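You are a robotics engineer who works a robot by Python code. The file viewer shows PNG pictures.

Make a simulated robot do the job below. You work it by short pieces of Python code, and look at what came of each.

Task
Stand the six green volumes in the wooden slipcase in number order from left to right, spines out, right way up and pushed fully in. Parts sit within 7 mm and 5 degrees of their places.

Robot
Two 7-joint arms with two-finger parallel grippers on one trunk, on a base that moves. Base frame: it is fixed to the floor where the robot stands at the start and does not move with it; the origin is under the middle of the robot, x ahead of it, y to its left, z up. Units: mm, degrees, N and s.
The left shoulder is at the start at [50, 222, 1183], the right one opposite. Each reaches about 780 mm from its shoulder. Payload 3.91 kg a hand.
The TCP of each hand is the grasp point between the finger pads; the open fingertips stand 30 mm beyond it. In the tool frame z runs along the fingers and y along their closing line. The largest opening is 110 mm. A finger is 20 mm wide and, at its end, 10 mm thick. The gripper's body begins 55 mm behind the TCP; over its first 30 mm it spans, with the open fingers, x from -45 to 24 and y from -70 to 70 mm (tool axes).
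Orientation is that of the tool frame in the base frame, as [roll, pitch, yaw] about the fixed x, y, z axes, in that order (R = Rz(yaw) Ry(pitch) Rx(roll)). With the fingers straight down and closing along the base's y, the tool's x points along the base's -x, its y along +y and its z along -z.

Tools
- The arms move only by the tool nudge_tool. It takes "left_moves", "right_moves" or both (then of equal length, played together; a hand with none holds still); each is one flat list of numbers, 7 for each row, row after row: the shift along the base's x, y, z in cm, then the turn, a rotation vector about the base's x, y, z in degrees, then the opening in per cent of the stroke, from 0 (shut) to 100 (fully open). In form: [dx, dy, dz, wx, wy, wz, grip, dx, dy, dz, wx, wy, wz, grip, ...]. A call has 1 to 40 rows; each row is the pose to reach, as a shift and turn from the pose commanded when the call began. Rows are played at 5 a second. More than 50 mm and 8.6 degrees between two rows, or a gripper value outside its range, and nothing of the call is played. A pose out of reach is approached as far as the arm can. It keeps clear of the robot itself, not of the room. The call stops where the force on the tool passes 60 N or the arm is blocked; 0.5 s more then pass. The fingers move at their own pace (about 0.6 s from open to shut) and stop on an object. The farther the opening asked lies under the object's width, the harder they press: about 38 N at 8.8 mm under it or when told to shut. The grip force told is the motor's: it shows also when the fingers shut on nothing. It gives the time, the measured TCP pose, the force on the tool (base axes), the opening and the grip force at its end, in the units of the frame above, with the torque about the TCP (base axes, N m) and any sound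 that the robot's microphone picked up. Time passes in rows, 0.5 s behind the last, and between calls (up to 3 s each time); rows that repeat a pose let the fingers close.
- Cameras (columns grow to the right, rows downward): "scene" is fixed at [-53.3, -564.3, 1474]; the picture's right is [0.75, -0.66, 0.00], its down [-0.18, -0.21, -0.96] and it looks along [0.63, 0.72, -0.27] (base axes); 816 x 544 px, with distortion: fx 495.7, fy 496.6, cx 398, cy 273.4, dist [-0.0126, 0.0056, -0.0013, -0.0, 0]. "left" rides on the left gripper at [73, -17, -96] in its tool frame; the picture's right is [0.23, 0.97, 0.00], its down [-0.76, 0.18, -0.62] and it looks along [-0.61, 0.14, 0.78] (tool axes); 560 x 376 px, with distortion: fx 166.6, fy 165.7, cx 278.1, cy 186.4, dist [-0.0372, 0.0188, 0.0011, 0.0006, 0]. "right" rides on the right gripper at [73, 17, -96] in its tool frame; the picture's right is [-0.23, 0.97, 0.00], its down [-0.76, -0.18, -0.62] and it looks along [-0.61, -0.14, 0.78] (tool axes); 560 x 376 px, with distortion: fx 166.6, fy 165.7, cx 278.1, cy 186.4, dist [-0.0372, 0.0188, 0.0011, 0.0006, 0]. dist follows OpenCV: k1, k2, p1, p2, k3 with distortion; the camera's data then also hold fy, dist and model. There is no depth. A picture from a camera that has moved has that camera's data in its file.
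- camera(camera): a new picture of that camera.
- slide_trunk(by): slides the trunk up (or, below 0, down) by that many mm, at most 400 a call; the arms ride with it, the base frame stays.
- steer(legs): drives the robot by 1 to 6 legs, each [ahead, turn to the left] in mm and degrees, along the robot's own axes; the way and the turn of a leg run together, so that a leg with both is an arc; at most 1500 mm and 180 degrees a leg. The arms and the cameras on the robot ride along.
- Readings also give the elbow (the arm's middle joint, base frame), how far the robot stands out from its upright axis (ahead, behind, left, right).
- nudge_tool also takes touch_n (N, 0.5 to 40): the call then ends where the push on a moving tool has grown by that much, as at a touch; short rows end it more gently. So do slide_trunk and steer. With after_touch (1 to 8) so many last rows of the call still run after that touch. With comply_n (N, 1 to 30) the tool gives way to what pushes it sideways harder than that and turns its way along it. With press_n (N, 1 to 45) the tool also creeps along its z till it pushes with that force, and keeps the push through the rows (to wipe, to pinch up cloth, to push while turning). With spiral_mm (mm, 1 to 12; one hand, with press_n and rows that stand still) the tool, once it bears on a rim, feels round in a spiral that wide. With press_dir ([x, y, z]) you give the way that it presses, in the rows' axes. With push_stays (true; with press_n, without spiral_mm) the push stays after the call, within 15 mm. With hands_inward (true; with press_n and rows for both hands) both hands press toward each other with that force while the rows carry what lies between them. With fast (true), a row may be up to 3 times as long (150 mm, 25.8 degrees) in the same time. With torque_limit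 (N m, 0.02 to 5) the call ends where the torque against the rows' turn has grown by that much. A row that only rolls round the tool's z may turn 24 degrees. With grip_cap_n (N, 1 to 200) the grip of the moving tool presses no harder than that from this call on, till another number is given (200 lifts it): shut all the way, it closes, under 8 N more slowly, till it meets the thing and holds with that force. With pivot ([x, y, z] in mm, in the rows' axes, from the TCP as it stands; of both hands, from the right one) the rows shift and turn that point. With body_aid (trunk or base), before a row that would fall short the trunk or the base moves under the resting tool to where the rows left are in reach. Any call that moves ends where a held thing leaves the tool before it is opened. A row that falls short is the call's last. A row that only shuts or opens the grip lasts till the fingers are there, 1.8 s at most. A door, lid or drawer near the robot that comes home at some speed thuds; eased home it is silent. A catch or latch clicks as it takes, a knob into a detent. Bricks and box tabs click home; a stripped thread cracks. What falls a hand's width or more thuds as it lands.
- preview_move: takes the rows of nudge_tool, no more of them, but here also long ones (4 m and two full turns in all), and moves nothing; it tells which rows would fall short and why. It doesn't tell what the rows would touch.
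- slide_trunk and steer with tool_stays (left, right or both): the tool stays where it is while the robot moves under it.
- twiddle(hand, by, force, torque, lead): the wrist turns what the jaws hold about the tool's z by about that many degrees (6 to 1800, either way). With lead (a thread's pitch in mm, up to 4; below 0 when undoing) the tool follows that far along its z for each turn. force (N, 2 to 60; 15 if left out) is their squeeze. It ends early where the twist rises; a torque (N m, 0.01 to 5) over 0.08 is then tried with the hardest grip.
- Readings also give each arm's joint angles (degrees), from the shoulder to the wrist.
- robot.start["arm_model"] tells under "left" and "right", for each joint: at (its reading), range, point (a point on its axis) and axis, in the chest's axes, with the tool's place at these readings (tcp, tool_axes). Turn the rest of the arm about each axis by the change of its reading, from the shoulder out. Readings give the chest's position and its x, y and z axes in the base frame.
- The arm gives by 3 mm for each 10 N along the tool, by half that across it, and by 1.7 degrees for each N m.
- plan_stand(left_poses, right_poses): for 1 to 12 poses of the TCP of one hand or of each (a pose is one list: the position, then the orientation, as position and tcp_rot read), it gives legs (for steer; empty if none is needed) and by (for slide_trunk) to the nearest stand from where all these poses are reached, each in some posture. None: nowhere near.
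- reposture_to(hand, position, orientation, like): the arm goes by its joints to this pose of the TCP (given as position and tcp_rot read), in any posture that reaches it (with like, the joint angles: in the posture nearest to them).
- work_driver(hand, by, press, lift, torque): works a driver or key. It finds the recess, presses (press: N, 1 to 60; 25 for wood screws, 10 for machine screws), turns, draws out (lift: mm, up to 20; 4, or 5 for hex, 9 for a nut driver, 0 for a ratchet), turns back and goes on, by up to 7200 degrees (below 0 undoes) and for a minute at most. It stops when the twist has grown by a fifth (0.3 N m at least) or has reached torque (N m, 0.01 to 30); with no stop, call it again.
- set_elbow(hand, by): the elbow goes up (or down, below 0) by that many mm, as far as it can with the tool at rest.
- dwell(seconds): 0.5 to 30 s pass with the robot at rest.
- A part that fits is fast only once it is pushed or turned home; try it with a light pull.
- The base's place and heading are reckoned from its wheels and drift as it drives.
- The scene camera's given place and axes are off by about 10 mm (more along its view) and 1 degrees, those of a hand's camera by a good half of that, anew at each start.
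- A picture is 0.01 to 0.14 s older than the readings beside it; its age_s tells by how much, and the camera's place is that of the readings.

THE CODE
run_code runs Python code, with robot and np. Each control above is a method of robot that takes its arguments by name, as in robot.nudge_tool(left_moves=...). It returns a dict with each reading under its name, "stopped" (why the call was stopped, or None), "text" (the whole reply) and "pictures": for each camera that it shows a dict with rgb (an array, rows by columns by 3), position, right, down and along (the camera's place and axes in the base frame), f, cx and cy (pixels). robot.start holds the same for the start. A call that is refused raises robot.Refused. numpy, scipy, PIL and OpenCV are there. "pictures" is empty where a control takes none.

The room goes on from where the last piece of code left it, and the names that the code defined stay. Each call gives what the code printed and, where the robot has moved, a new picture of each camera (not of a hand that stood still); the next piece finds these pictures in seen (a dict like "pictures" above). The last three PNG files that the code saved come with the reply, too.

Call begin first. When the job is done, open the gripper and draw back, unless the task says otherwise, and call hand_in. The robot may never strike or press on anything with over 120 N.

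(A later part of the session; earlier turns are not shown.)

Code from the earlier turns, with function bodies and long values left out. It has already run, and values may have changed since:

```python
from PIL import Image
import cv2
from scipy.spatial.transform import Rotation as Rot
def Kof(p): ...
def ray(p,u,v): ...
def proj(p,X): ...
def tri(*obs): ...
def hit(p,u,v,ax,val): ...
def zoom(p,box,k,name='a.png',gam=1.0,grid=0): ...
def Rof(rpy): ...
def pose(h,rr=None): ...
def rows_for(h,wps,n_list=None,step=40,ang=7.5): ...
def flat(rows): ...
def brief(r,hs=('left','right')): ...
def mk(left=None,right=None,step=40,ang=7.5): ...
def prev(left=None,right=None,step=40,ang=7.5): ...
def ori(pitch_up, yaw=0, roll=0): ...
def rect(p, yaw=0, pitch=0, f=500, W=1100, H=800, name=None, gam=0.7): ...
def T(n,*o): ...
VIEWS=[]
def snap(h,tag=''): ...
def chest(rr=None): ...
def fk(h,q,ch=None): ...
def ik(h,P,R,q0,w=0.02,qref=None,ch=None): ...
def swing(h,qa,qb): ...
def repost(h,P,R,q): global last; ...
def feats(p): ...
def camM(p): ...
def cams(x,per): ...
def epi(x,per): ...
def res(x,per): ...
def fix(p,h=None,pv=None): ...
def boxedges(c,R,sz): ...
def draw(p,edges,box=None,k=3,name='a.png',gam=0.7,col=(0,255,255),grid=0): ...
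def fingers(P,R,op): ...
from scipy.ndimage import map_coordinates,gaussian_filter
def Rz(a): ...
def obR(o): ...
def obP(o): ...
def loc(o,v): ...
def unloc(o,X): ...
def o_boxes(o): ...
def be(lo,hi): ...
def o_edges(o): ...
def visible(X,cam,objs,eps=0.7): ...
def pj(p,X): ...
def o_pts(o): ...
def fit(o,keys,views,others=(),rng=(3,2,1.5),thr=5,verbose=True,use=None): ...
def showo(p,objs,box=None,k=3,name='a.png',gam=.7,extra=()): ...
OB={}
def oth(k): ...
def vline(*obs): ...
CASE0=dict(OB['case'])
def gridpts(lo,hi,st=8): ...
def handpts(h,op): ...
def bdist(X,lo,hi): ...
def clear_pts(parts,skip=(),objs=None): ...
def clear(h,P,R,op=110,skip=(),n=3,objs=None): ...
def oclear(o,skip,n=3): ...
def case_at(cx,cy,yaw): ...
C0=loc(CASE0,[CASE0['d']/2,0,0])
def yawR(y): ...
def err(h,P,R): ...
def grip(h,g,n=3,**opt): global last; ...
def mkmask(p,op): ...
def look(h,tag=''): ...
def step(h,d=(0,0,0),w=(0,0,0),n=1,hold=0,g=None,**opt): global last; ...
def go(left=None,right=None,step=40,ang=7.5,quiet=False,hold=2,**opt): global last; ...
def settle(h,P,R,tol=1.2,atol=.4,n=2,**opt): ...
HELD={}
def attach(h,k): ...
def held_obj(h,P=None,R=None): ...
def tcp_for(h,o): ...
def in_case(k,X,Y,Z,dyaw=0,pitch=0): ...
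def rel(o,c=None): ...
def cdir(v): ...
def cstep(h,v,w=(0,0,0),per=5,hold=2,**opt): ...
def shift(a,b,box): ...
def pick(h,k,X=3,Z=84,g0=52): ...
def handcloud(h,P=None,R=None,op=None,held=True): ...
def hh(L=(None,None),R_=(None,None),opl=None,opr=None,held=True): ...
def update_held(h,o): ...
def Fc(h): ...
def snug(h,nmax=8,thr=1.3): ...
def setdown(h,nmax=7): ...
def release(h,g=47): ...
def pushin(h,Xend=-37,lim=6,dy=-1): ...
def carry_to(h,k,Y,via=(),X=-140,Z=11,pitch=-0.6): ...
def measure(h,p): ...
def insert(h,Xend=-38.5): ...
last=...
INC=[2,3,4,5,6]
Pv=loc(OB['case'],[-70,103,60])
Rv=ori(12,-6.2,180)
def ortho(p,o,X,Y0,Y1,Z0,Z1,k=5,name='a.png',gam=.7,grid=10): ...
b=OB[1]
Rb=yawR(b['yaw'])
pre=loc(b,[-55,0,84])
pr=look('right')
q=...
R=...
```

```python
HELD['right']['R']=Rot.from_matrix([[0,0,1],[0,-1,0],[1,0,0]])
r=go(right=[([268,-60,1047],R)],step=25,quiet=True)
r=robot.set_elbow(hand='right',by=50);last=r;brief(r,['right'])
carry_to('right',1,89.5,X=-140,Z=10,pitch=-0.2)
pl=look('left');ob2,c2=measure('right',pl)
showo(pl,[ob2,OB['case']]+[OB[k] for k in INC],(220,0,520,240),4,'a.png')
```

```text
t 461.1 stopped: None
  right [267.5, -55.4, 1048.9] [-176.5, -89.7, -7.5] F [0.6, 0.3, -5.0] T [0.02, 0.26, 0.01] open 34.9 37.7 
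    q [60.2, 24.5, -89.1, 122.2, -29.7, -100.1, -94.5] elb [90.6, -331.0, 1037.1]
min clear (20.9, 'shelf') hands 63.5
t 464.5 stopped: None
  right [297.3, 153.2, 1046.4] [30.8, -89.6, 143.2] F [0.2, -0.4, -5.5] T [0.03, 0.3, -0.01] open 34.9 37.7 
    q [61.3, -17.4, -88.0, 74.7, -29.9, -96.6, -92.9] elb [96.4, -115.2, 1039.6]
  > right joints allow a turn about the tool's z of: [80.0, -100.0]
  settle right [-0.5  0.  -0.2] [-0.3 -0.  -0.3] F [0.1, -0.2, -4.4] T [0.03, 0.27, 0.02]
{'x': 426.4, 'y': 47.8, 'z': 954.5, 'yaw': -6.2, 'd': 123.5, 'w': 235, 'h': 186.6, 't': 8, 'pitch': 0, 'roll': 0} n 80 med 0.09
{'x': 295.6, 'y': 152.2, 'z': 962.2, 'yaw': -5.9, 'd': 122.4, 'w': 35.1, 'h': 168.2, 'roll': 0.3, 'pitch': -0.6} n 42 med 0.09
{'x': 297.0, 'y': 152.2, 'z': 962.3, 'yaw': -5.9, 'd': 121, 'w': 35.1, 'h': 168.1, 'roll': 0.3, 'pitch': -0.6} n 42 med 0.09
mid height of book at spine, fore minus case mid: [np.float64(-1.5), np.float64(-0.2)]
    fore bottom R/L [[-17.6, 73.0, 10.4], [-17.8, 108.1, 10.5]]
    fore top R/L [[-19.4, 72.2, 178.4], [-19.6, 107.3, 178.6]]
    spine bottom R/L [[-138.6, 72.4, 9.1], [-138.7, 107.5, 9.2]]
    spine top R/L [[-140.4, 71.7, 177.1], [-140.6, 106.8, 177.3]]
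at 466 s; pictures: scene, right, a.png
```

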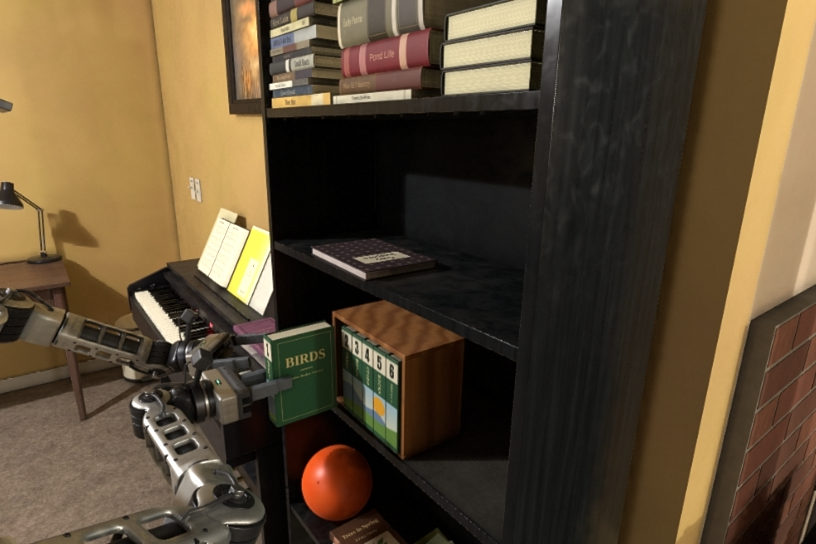

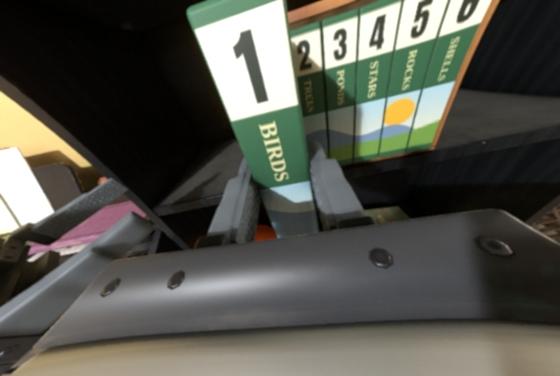

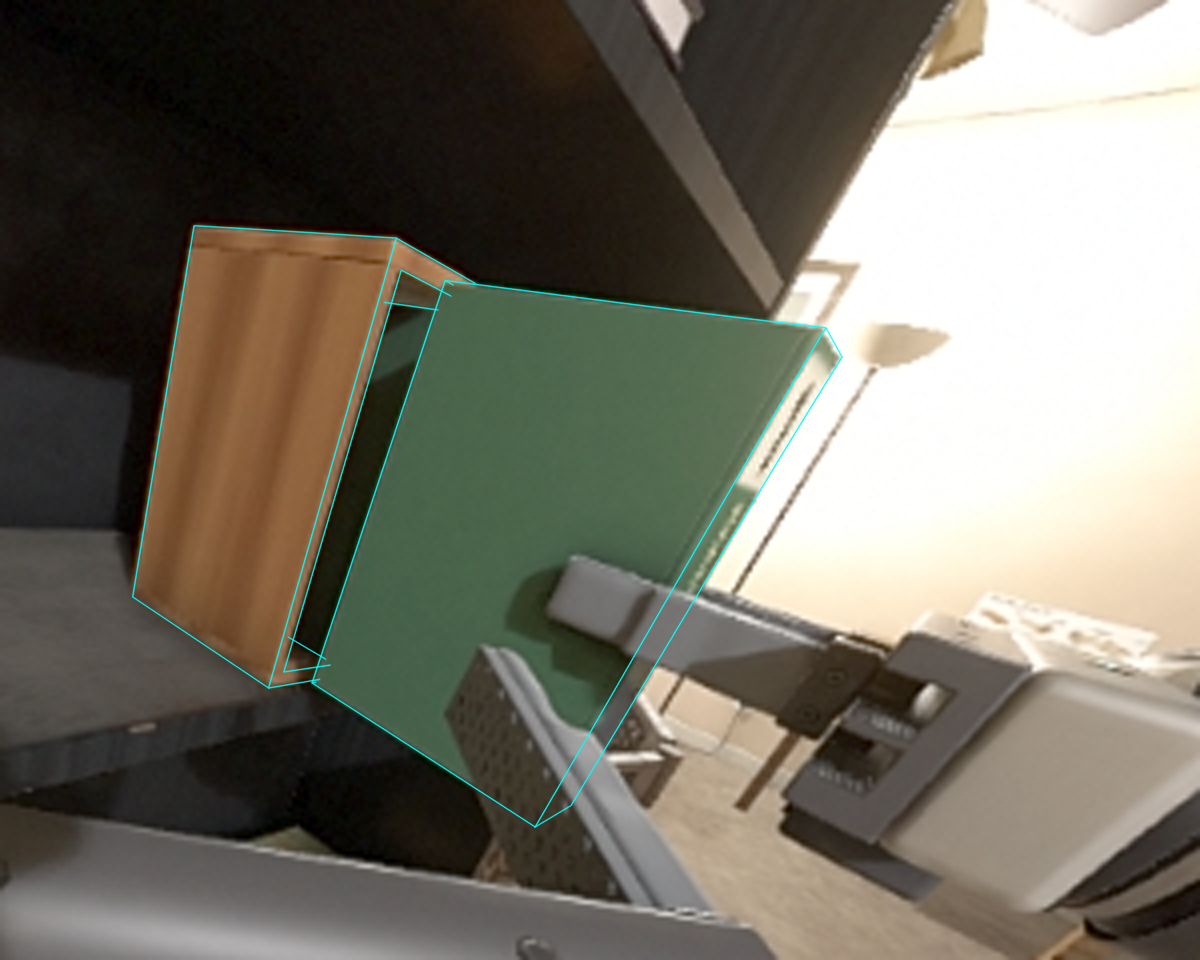

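```python
update_held('right',ob2)
cstep('right',(8,-.5,1.0),w=(-0.3,0.5,-0.2),hold=4)
rel(held_obj('right'))
r=cstep('right',(22,0,0),per=1.5,touch_n=2.8)
rel(held_obj('right'))
pl=look('left');zoom(pl,(240,20,440,220),5,'a.png',.7)
```

```text
cstep (8, -0.5, 1.0) -> None TCP in case [-129.1   88.7   95.4] F [-0.6  0.  -4.4] T [0.03, 0.25, 0.0] open 34.9
    fore bottom R/L [[-9.2, 70.8, 11.4], [-9.1, 105.9, 11.4]]
    fore top R/L [[-9.2, 70.9, 178.4], [-9.0, 106.0, 178.4]]
    spine bottom R/L [[-130.2, 71.2, 11.5], [-130.1, 106.3, 11.4]]
    spine top R/L [[-130.2, 71.3, 178.5], [-130.0, 106.4, 178.4]]
cstep (22, 0, 0) -> stopped in row 10 (right hand): the force on the tool changed by as much as was asked; the commanded pose now lies on the row's line, as far along as the tool got TCP in case [-118.6   88.7   96.3] F [-1.7 -0.8 -4.1] T [0.02, 0.22, 0.02] open 34.9
    fore bottom R/L [[1.7, 70.9, 12.7], [1.7, 106.0, 12.7]]
    fore top R/L [[1.1, 71.0, 179.7], [1.2, 106.1, 179.7]]
    spine bottom R/L [[-119.3, 71.2, 12.4], [-119.3, 106.3, 12.3]]
    spine top R/L [[-119.9, 71.2, 179.4], [-119.8, 106.3, 179.3]]
at 470 s; pictures: scene, right, a.png
```

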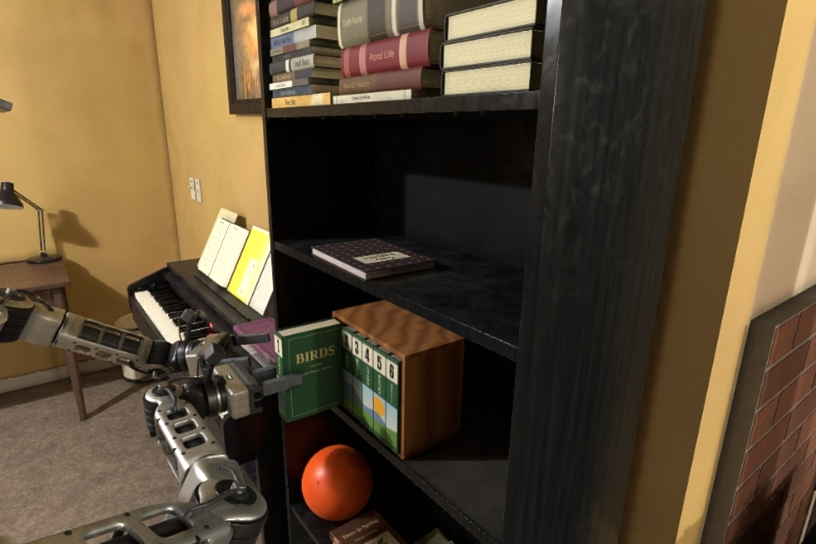

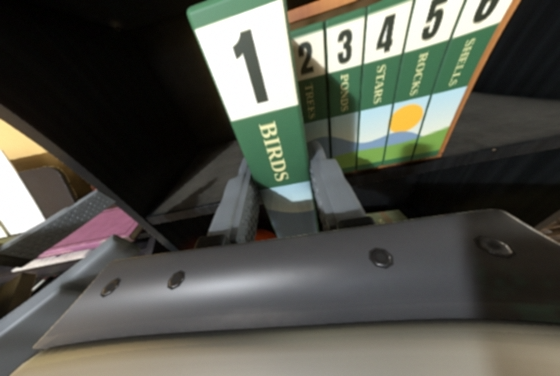

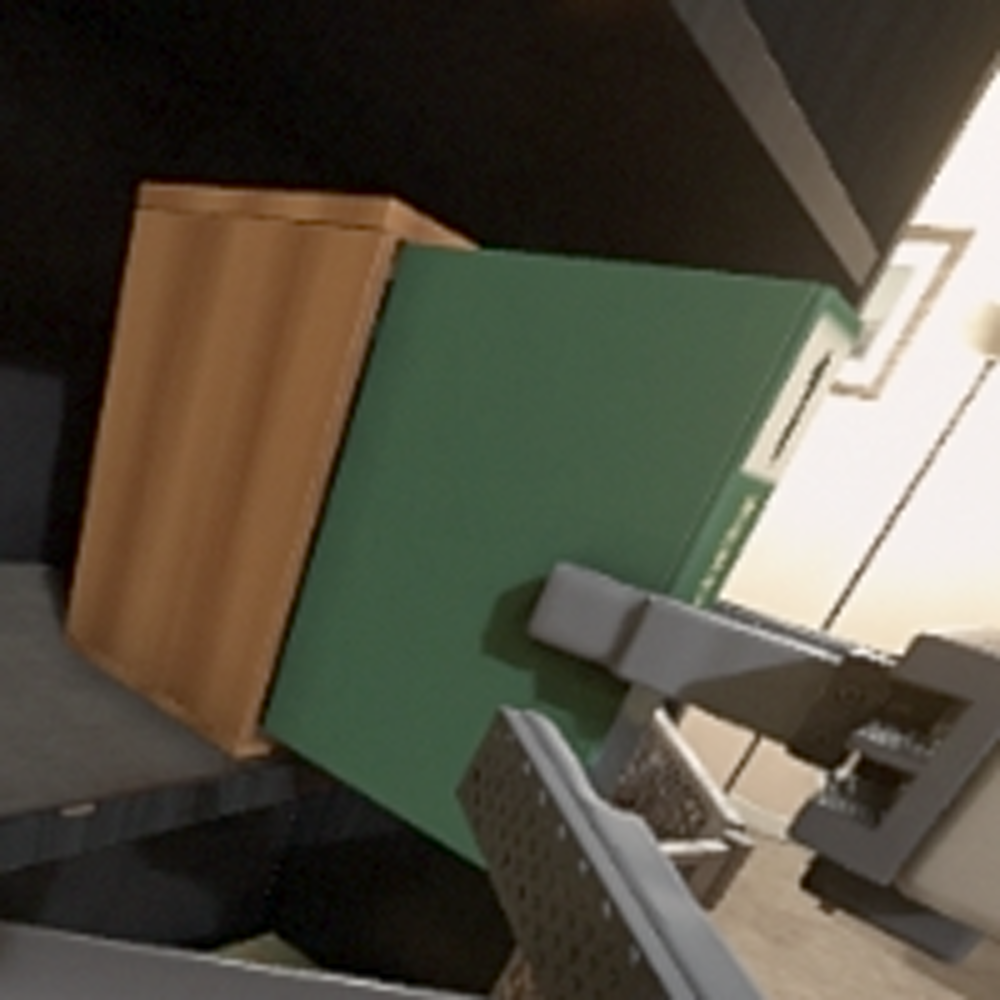

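```python
cstep('right',(-2,0,0),hold=2)
cstep('right',(0,0,-2.5),hold=4)
rel(held_obj('right'))
r=cstep('right',(14,0,0),per=1.5,touch_n=2.8)
rel(held_obj('right'))
pl=look('left');zoom(pl,(240,20,440,220),5,'a.png',.7)
```

```text
cstep (-2, 0, 0) -> None TCP in case [-120.8   88.8   96.7] F [-0.1 -0.2 -4.3] T [0.02, 0.32, 0.0] open 34.9
cstep (0, 0, -2.5) -> None TCP in case [-120.6   88.1   93.9] F [ 0.8  0.5 -5.3] T [0.05, 0.31, -0.01] open 34.9
    fore bottom R/L [[-0.5, 70.4, 10.1], [-0.5, 105.5, 10.1]]
    fore top R/L [[-0.8, 70.5, 177.1], [-0.7, 105.6, 177.1]]
    spine bottom R/L [[-121.5, 70.6, 10.0], [-121.5, 105.7, 9.9]]
    spine top R/L [[-121.8, 70.7, 177.0], [-121.7, 105.8, 176.9]]
cstep (14, 0, 0) -> None TCP in case [-107.5   88.8   93.2] F [-0.5  0.3 -4.9] T [0.11, 0.29, 0.08] open 34.9
    fore bottom R/L [[11.9, 70.5, 8.6], [12.1, 105.6, 8.6]]
    fore top R/L [[12.8, 70.8, 175.6], [13.0, 105.9, 175.6]]
    spine bottom R/L [[-109.1, 71.1, 9.3], [-108.9, 106.2, 9.2]]
    spine top R/L [[-108.2, 71.5, 176.3], [-108.0, 106.6, 176.2]]
at 474 s; pictures: scene, right, a.png
```

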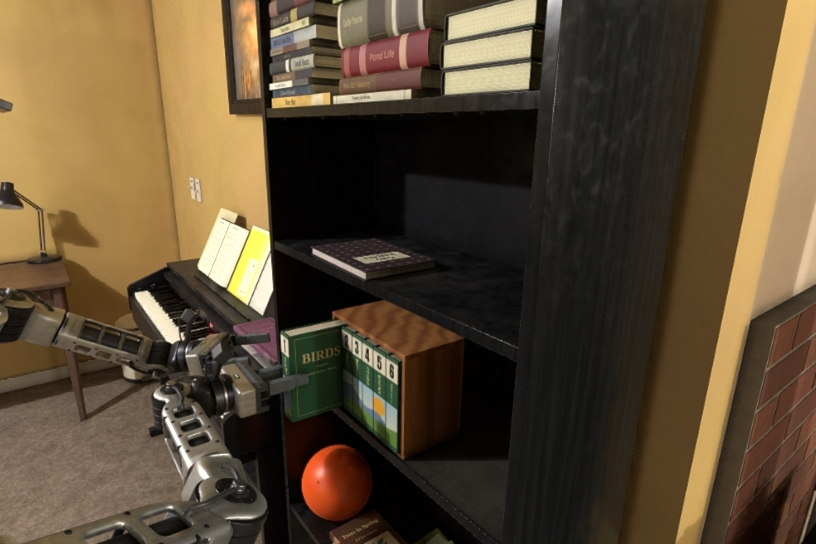

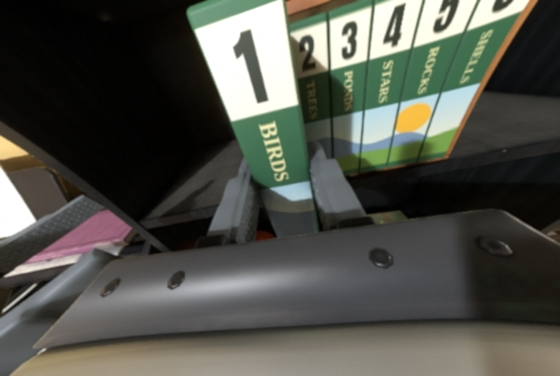

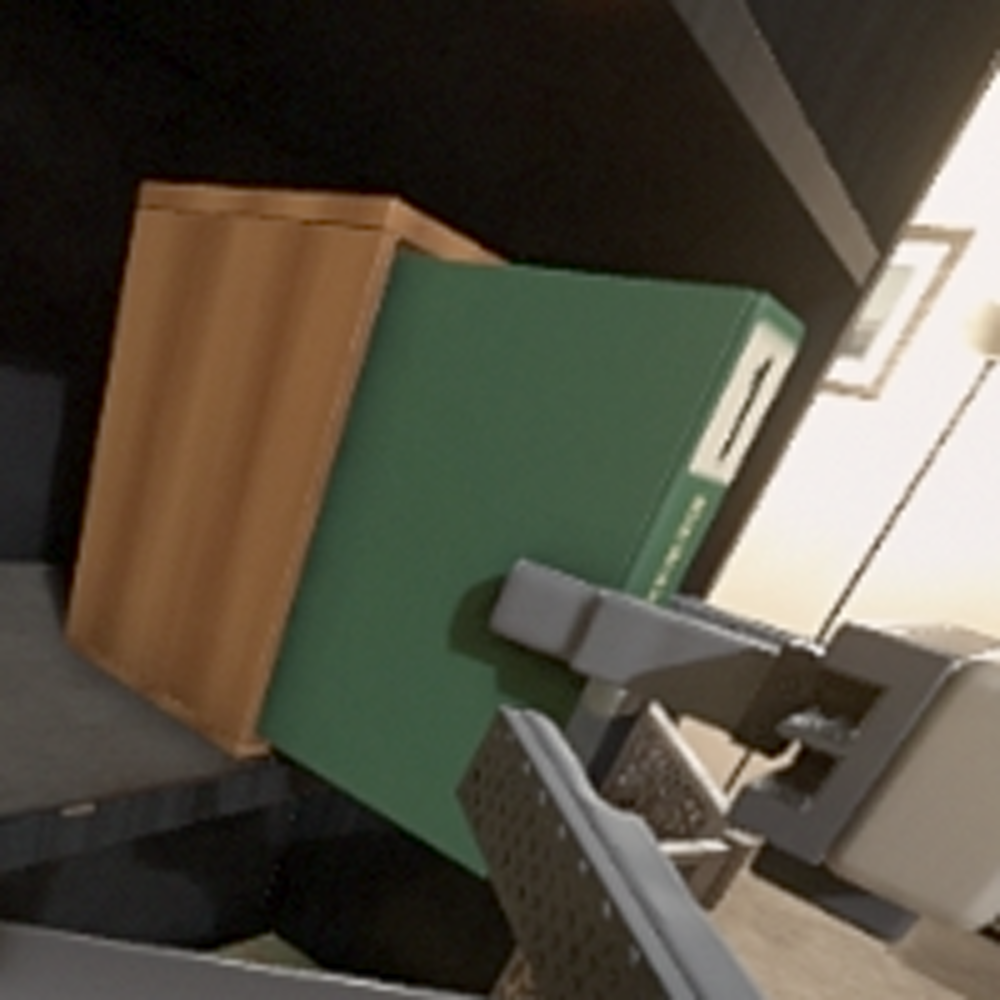

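```python
P,R=pose('right');print(hh(R_=(P+cdir([75,0,0]),R)))
r=cstep('right',(35,.7,0),w=(0,0,.2),per=3,touch_n=3.5)
if not r['stopped']: r=cstep('right',(35,0,0),per=3,touch_n=3.5)
brief(r,['right'])
if not r['stopped']: setdown('right')
```

```text
41.4
cstep (35, 0.7, 0) -> None TCP in case [-72.6  89.6  93.5] F [-0.6  1.4 -3.9] T [0.07, 0.27, 0.06] open 34.9
cstep (35, 0, 0) -> None TCP in case [-38.1  89.   93.4] F [-1.   1.7 -4.9] T [0.15, 0.36, 0.09] open 34.9
t 480.4 stopped: None
  right [396.8, 140.4, 1046.6] [175.6, -89.2, -2.1] F [-0.8, 1.8, -4.9] T [0.15, 0.36, 0.09] open 34.9 38.2 
    q [66.1, -19.8, -82.6, 53.3, -26.7, -78.1, -88.8] elb [96.6, -106.7, 1066.8]
  > right joints allow a turn about the tool's z of: [70.0, -100.0]
cstep (0, 0, -1) -> None TCP in case [-39.3  90.2  92.9] F [ 0.6  0.4 -3.8] T [0.11, 0.23, 0.1] open 34.9
cstep (0, 0, -1) -> None TCP in case [-39.6  90.1  92.5] F [-0.1  1.8 -4.1] T [0.08, 0.22, 0.12] open 34.9
cstep (0, 0, -1) -> None TCP in case [-38.5  89.3  92. ] F [-0.9  0.  -0.9] T [0.07, 0.04, 0.06] open 34.9
at 484 s; pictures: scene, right
```

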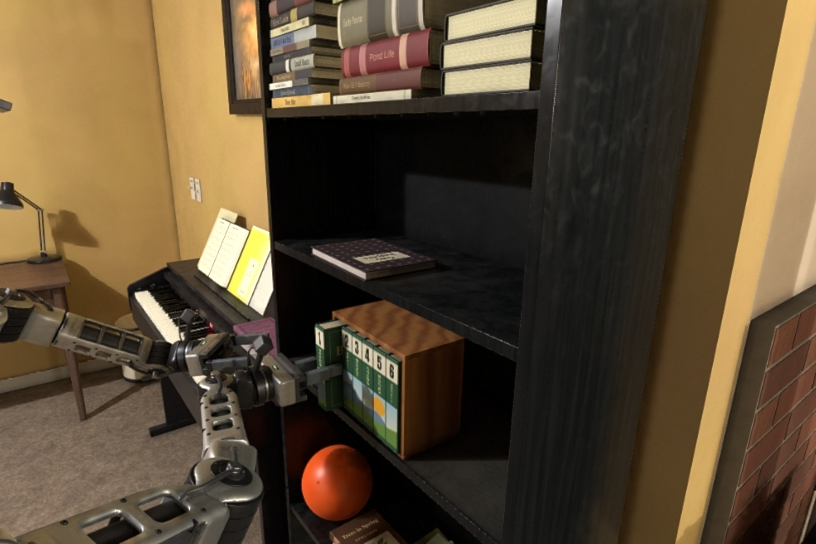

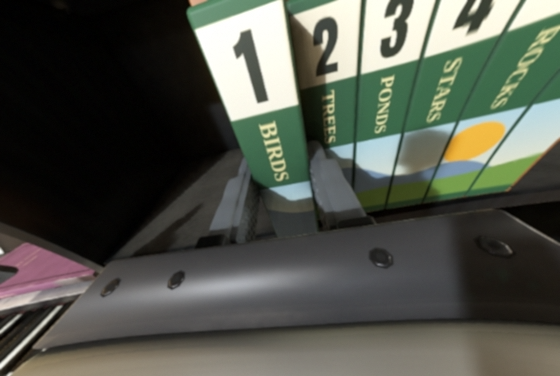

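```python
OB[1]=held_obj('right');OB[1].update(roll=0,pitch=0,z=961.2);HELD.pop('right')
step('right',g=46,hold=2);print(last['right_opening'])
cstep('right',(-55,0,0),per=10)
r=go(right=[([305,30,1045],ori(5,5,180),100),([300,-150,1030],ori(8,30,180),100)],quiet=True)
Pp=loc(OB['case'],[-85,89.5,75]);Rp=yawR(-6.2)
wl=[([325,230,1030],ori(12,-25,180),0),(Pp,Rp,0)]
prev(left=wl)
r=go(left=wl,step=25,ang=5,hold=4);settle('left',Pp,Rp)
```

```text
50.8
cstep (-55, 0, 0) -> None TCP in case [-93.6  89.7  92.3] F [-0.6 -0.3  0. ] T [-0.02, -0.01, 0.0] open 50.8
every row is in reach
t 492.4 stopped: None
  left [352.4, 146.6, 1026.0] [20.1, -89.8, 153.5] F [-0.3, -0.8, 0.1] T [-0.01, 0.01, -0.01] open 0.2 26.9 
    q [71.2, 47.0, -98.3, 114.5, -28.0, -66.0, -74.3] elb [55.8, 424.4, 1104.4]
  > left joints allow a turn about the tool's z of: [130.0, -320.0]
  settle left [-0.3  0.   0.2] [ 0.1  0.2 -0.5] F [-0.6, -0.2, -0.7] T [0.03, -0.01, 0.04]
at 494 s; pictures: scene, right, left
```

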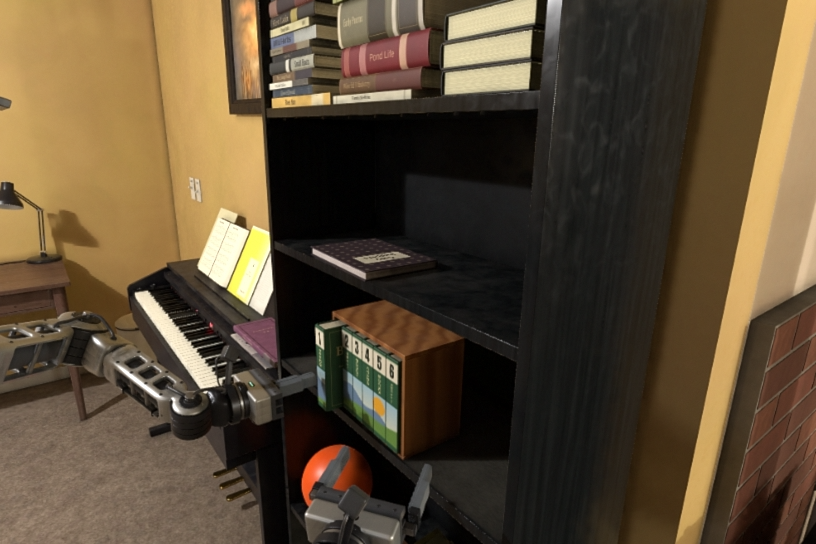

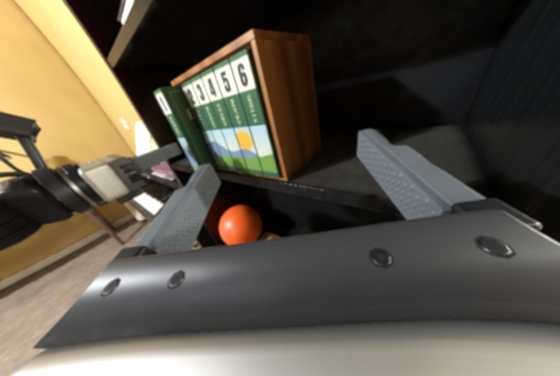

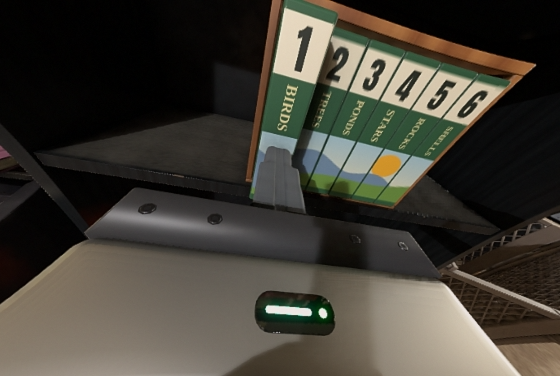

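```python
pushin('left',dy=0)
OB[1]=in_case(1,-3.5,89,8);INC=[1,2,3,4,5,6]
cstep('left',(-45,0,0),per=15)
r=go(left=[(loc(OB['case'],[-100,0,70]),ori(10,-6.2,180),100)],quiet=True,hold=5,step=25)
pl=look('left');pr=look('right')
ortho(pl,OB['case'],-2,-135,135,-15,205,k=4)
zoom(pr,(140,0,360,220),4,'b.png',.7)
```

```text
cstep (np.float64(47.65473042351205), 0, 0) -> None TCP in case [-37.5  88.7  75.4] F [-1.6 -0.6  0.5] T [0.0, -0.04, -0.02] open 0.2
cstep (1.2, 0, 0) -> None TCP in case [-36.5  88.7  76. ] F [-1.2  0.3 -0.2] T [-0.02, 0.02, 0.01] open 0.2
cstep (1.2, 0, 0) -> None TCP in case [-35.1  88.3  76.8] F [-2.4  0.  -0.2] T [0.01, 0.04, 0.01] open 0.2
cstep (1.2, 0, 0) -> None TCP in case [-35.6  88.1  77. ] F [-1.6  0.7 -0.3] T [0.0, 0.02, 0.03] open 0.2
cstep (1.2, 0, 0) -> None TCP in case [-33.8  87.7  74.6] F [-2.1  0.4  0.5] T [0.01, 0.01, 0.01] open 0.2
cstep (1.2, 0, 0) -> None TCP in case [-33.8  87.7  74.5] F [-7.   0.7  1.2] T [-0.01, 0.0, 0.03] open 0.2
cstep (-45, 0, 0) -> None TCP in case [-75.3  88.8  75.6] F [ 0.9 -1.3  0.2] T [0.0, 0.0, 0.0] open 0.2
at 507 s; pictures: scene, left, a.png, b.png
```

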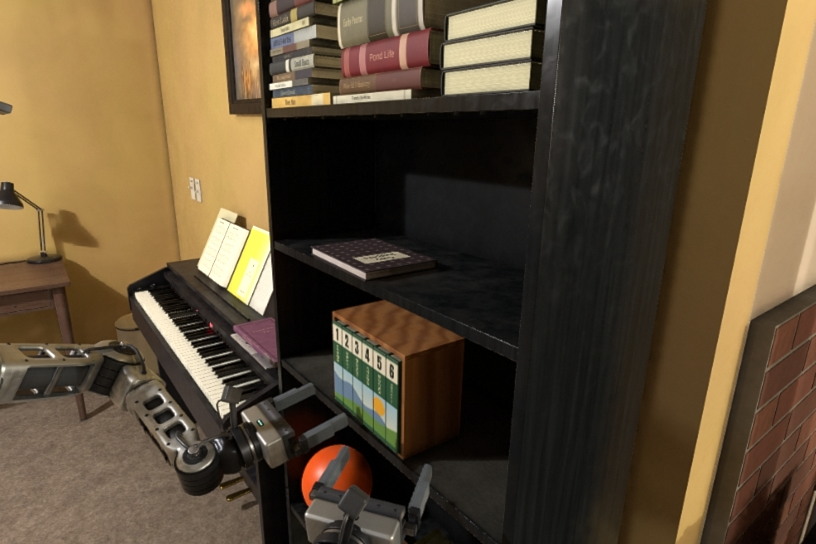

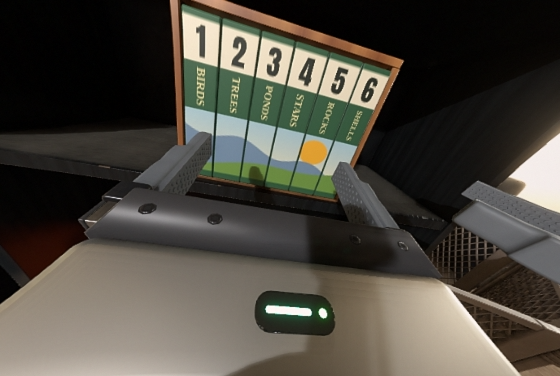

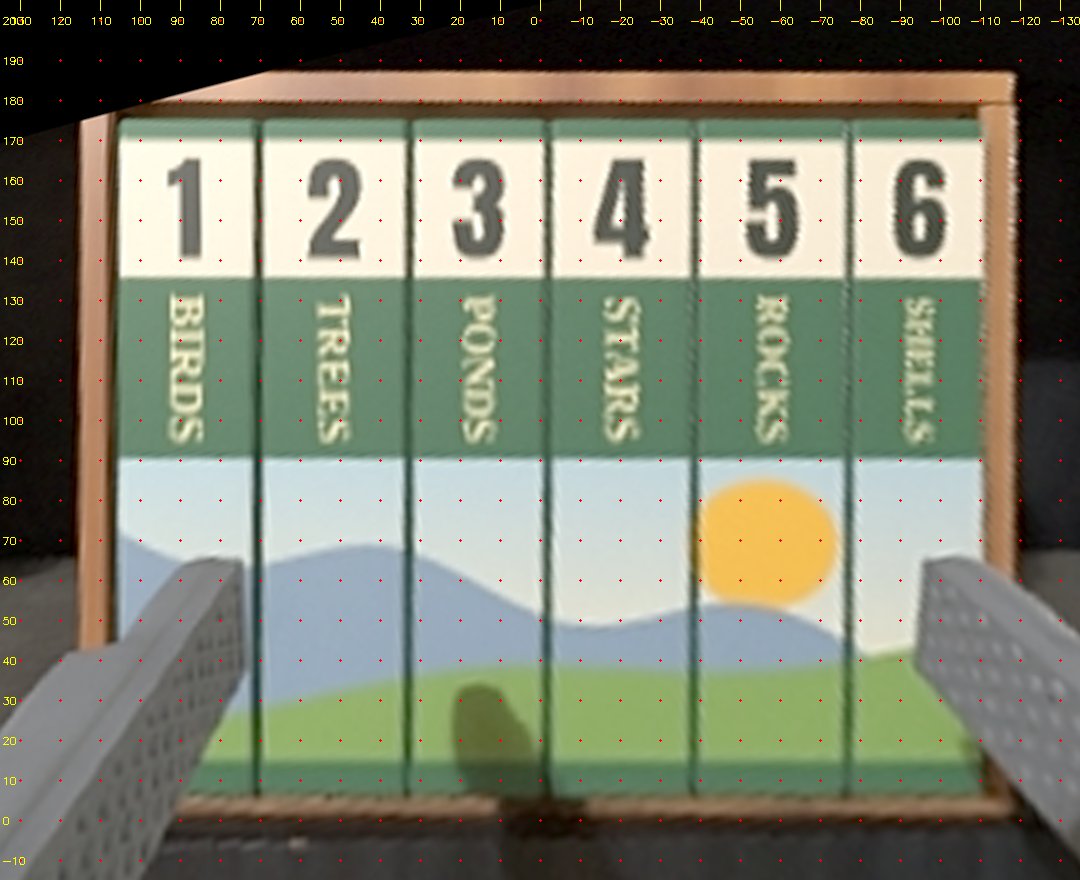

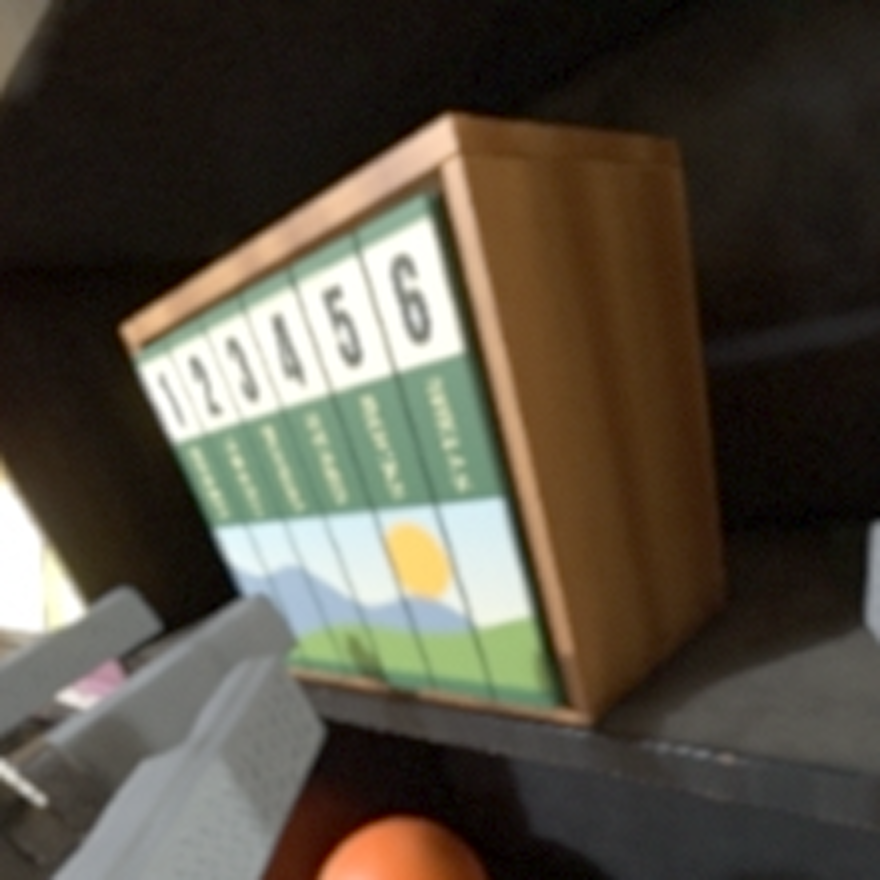

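```python
BOOKLOC={1:89,2:51,3:15.5,4:-19.5,5:-56.7,6:-92.6}
def set_case(c):
    OB['case']=c
    for k,Y in BOOKLOC.items(): OB[k]=in_case(k,-5,Y,8)
def centre(c=None):
    c=c or OB['case'];return loc(c,[62.5,0,0])[:2]
def outer(L,o): return (abs(abs(L[:,1])-o['w']/2)<.1)|(abs(L[:,2])<.1)|(abs(L[:,2]-o['h'])<.1)
def report():
    c=OB['case'];print('case centre',centre(),'yaw',round(c['yaw'],1),'| from start: shift',centre()-C0[:2],round(float(np.linalg.norm(centre()-C0[:2])),1),'turn',round(c['yaw']-CASE0['yaw'],1),'|',oclear(c,('case','shelf',1,2,3,4,5,6),2))
c=fit(dict(OB['case'],x=427,d=124.5),['x','y','yaw'],[pl,pr],[OB[k] for k in INC],rng=(2,1.5,1.2),use=outer);set_case(c);report()
Pp=loc(c,[-50,93,62]);Rp=yawR(c['yaw'])
r=go(left=[(Pp+cdir([-30,0,0]),Rp,0),(Pp,Rp,0)],step=25,hold=3,quiet=True);settle('left',Pp,Rp)
r=cstep('left',(15+30,0,0),per=3,touch_n=22,hold=3)
pl=look('left');pr=look('right')
```

```text
{'x': 425.3, 'y': 44.7, 'z': 953.2, 'yaw': -5.7, 'd': 124.5, 'w': 235, 'h': 188, 't': 8, 'pitch': 0, 'roll': 0} n 103 med 0.12
case centre [487.5  38.5] yaw -5.7 | from start: shift [-57.2  27.3] 63.4 turn 75.0 | [(75.8, 'upper'), (132.9, 'back')]
  settle left [ 1.9 -1.1  1.5] [ 0.1  0.2 -0.4] F [0.4, -0.3, 0.4] T [0.0, 0.01, -0.02]
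cstep (45, 0, 0) -> None TCP in case [-12.4  98.8  61. ] F [-13.4   7.1   1.6] T [0.08, 0.01, 0.12] open 0.0
at 515 s; pictures: scene, left
```

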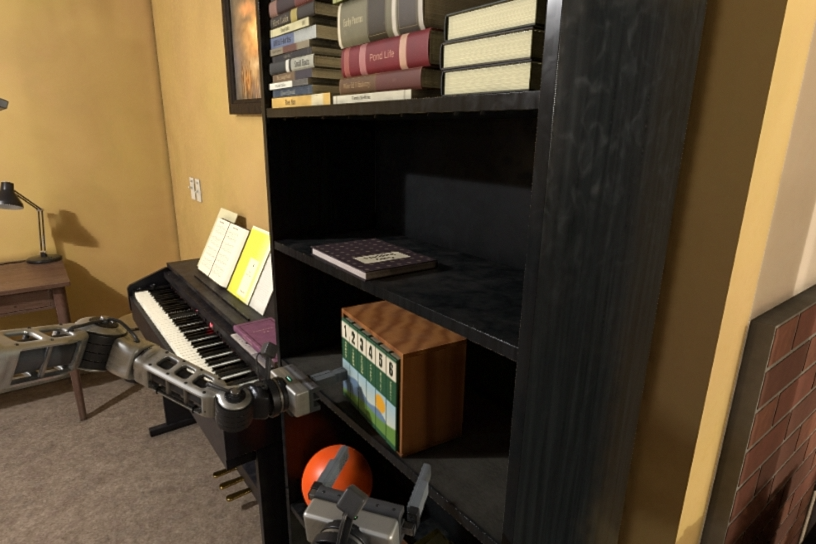

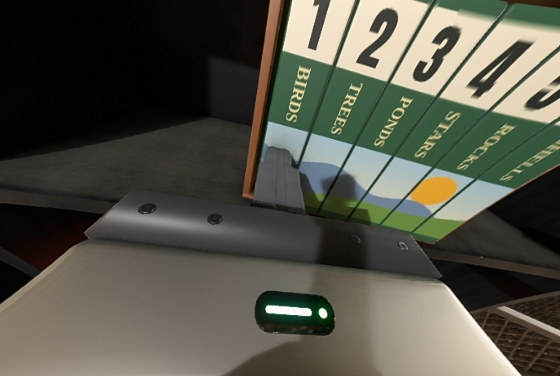

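```python
def score(c,views):
    X,_=o_pts(c);L=unloc(c,X);keep=outer(L,c);X=X[keep];sc=0
    bk=dict(c,w=215,h=168,d=121);bk.pop('t');bk['x'],bk['y'],bk['z']=loc(c,[-5,0,8])
    for p in views:
        if 'wood' not in p:
            a=p['rgb'].astype(float);wd=np.clip((a[...,0]-a[...,1])/(a[...,0]+12)*5,0,1)*(a[...,0]>25)
            g=gaussian_filter(wd,1.5);p['wood']=np.hypot(*np.gradient(g))*(p['mask']>0 if 'mask' in p else 1)
        ok=visible(X,p['position'],[c,bk])&((X-p['position'])@p['along']>20)
        uv=pj(p,X[ok]);sc+=map_coordinates(p['wood'],[uv[:,1],uv[:,0]],order=1,mode='constant').sum()
    return sc
def case_c(cx,cy,yaw):
    c=dict(OB['case']);c['yaw']=float(yaw);c['x']=float(cx-62.5*np.cos(np.radians(yaw)));c['y']=float(cy-62.5*np.sin(np.radians(yaw)));return c
def track(views,guess,span=(15,15,8)):
    from scipy.optimize import differential_evolution as de
    o_=de(lambda v:-score(case_c(*v),views),[(g-s_,g+s_) for g,s_ in zip(guess,span)],seed=1,maxiter=30,popsize=12,polish=False,tol=1e-3)
    set_case(case_c(*o_.x));print('coarse',o_.x)
    set_case(fit(OB['case'],['x','y','yaw'],views,[OB[k] for k in INC],rng=(1.5,1.2),use=outer));report()
track([pl,pr],(503,35,-12))
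showo(pr,list(OB.values()),(120,0,380,220),4,'a.png')
```

```text
coarse [501.2  39.  -14.3]
{'x': 441.6, 'y': 53.5, 'z': 953.2, 'yaw': -14.0, 'd': 124.5, 'w': 235, 'h': 188, 't': 8, 'pitch': 0, 'roll': 0} n 80 med 0.18
case centre [502.3  38.4] yaw -14.0 | from start: shift [-42.4  27.2] 50.4 turn 66.7 | [(75.8, 'upper'), (102.0, 'back')]
at 515 s; pictures: a.png
```

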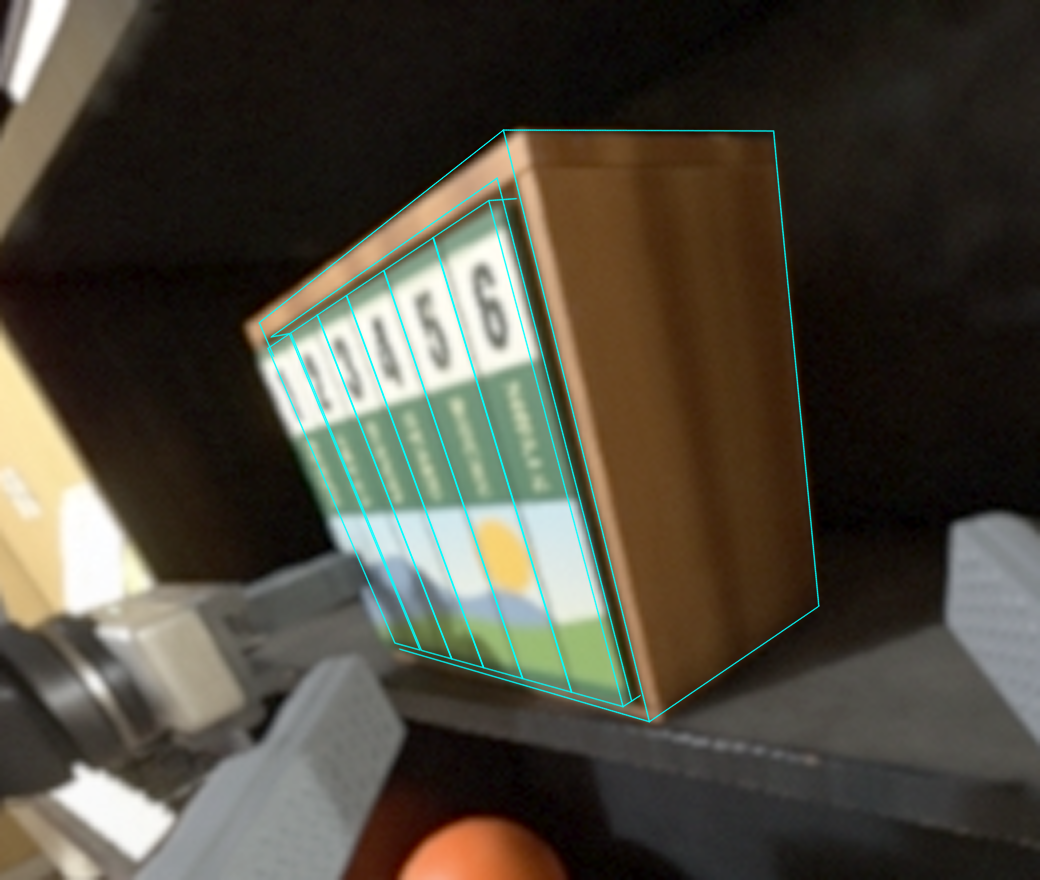

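```python
pT=fix(VIEWS[-4]);print(pT['hand'],pT['tcp'])
cT=dict(OB['case'],x=425.1,y=47.8,yaw=-6.2);cT['x'],cT['y']=[float(v) for v in loc(cT,[2,-1.7,0])[:2]]
Yg,Zg=np.meshgrid(np.arange(-106,105,1.5),np.arange(70,174,1.5));TL=np.stack([np.full(Yg.size,-5.5),Yg.ravel(),Zg.ravel()],1)
def gray(p,sg):
    k='g%s'%sg
    if k not in p: p[k]=gaussian_filter(p['rgb'].astype(float).mean(2),sg)
    return p[k]
def samp(p,c,sg):
    uv=pj(p,loc(c,TL));H_,W_=p['rgb'].shape[:2]
    ok=(uv[:,0]>1)&(uv[:,0]<W_-2)&(uv[:,1]>1)&(uv[:,1]<H_-2)
    if 'mask' in p: ok&=map_coordinates(p['mask'],[uv[:,1],uv[:,0]],order=0)>0
    return map_coordinates(gray(p,sg),[uv[:,1],uv[:,0]],order=1),ok
TV,_=samp(pT,cT,1.0)
def ncc(c,views):
    out=[]
    for p in views:
        v,ok=samp(p,c,.7);out.append(np.corrcoef(v[ok],TV[ok])[0,1] if ok.sum()>1500 else 0)
    return out
def track(views,guess,span=(20,20,9)):
    from scipy.optimize import differential_evolution as de
    o_=de(lambda v:-sum(ncc(case_c(*v),views)),[(g-s_,g+s_) for g,s_ in zip(guess,span)],seed=1,maxiter=60,popsize=15,polish=False,tol=1e-4)
    set_case(case_c(*o_.x));print('ncc',np.round(ncc(OB['case'],views),2).tolist());report()
print(centre(cT))
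track([pl,pr],(503,38,-14))
showo(pr,list(OB.values()),(120,0,380,220),4,'a.png')
```

```text
left [ 325.4   57.  1021.8]
[489.   39.1]
ncc [0.96, 0.87]
case centre [499.3  37.2] yaw -11.9 | from start: shift [-45.4  26. ] 52.4 turn 68.8 | [(75.8, 'upper'), (108.8, 'back')]
at 515 s; pictures: a.png
```

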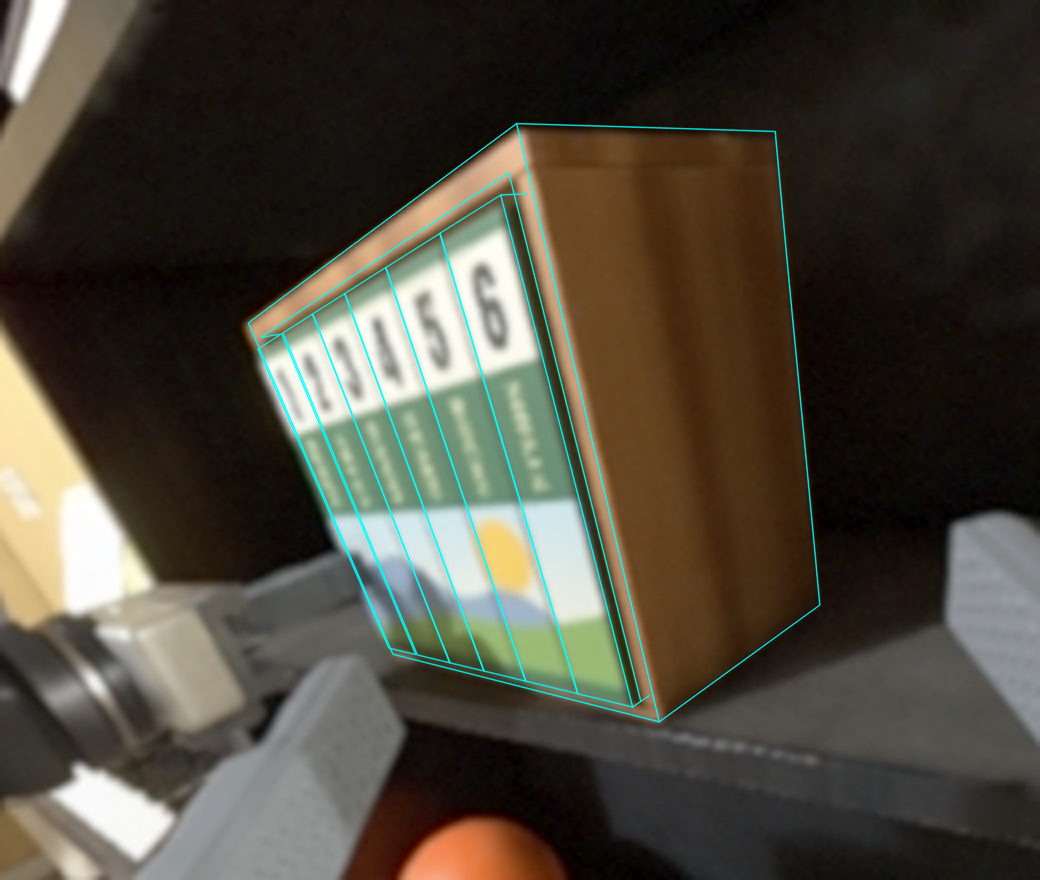

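```python
def arcpush(dyaw,piv=(62,-45),Y=90,Z=60,hy=None,hy2=None,lead=3):
    c=OB['case'];hy=c['yaw'] if hy is None else hy;hy2=hy if hy2 is None else hy2
    tip0=loc(c,[-5.5,Y,Z]);pv=loc(c,[piv[0],piv[1],Z])
    def tcp(tip,y): return tip-yawR(y).apply([0,0,30])
    P,R=pose('left')
    r=go(left=[(P+cdir([-10,0,0]),R,0),(tcp(tip0+cdir([-9,0,0]),hy),yawR(hy),0)],step=10,quiet=True)
    n=int(np.ceil(abs(dyaw)/1.0));wps=[(tcp(tip0,hy),yawR(hy))]
    for i in range(1,n+1):
        a=dyaw*i/n;y=hy+(hy2-hy)*i/n
        wps.append((tcp(pv+Rz(a)@(tip0-pv+cdir([lead*min(1,i/3),0,0])),y),yawR(y)))
    r=go(left=wps,step=5,touch_n=28,hold=3)
    print('F in case frame',Rz(c['yaw']+dyaw).T@np.array(last['left_wrist_force']))
    cc=pv+Rz(dyaw)@(loc(c,[62.5,0,Z])-pv)
    return (cc[0],cc[1],c['yaw']+dyaw)
g=arcpush(-12,hy=-12,hy2=-18)
pl=look('left');pr=look('right');print(g)
track([pl,pr],g)
```

```text
t 519.1 stopped: None
  left [454.2, 153.7, 1014.9] [124.0, -89.6, 38.4] F [-8.9, 2.6, -2.1] T [0.0, -0.02, -0.06] open 0.0 29.4 
    q [73.3, 41.8, -95.9, 87.4, -38.3, -34.7, -58.6] elb [76.6, 404.9, 1105.2]
  > left joints allow a turn about the tool's z of: [150.0, -360.0]
F in case frame [-9.2 -1.2 -2.1]
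(np.float64(508.2095505202776), np.float64(34.2325872928591), -23.920656518243568)
ncc [0.95, 0.83]
case centre [514.7  38.5] yaw -19.5 | from start: shift [-30.1  27.3] 40.6 turn 61.2 | [(75.8, 'upper'), (79.9, 'back')]
at 519 s; pictures: scene, left
```

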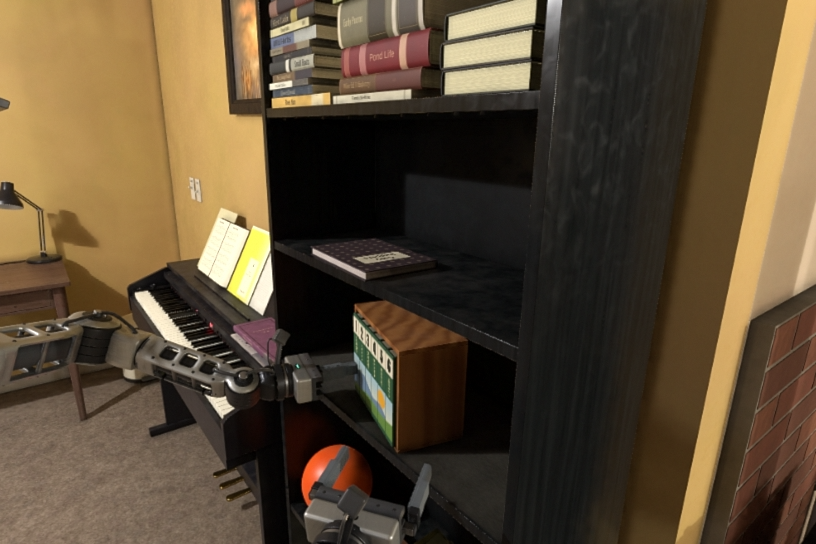

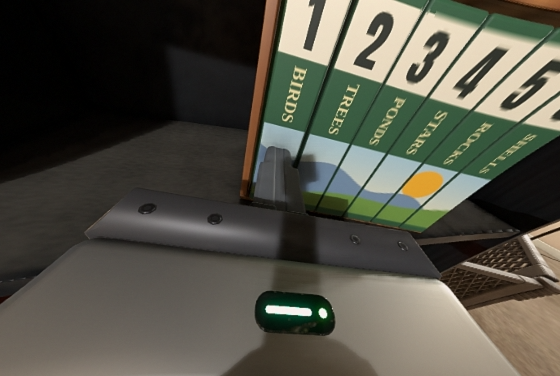

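```python
g=arcpush(-17,piv=(62,-105),Y=90,hy=-20,hy2=-27,lead=4)
pl=look('left');pr=look('right');print(g)
track([pl,pr],g)
```

```text
t 524.9 stopped: None
  left [516.4, 154.7, 1013.5] [-66.0, -89.7, -140.5] F [-7.6, 6.8, 1.2] T [0.01, 0.0, 0.02] open 0.0 29.9 
    q [68.3, 32.6, -83.0, 62.4, -86.0, -13.4, -17.9] elb [97.3, 362.0, 1084.0]
  > left joints allow a turn about the tool's z of: [160.0, -190.0]
F in case frame [-10.2   1.    1.2]
(np.float64(542.014606760635), np.float64(23.79652650547144), -36.470350151720496)
ncc [0.95, 0.78]
case centre [544.2  25. ] yaw -36.1 | from start: shift [-0.5 13.8] 13.8 turn 44.6 | [(25.1, 'back'), (75.8, 'upper')]
at 525 s; pictures: scene, left
```

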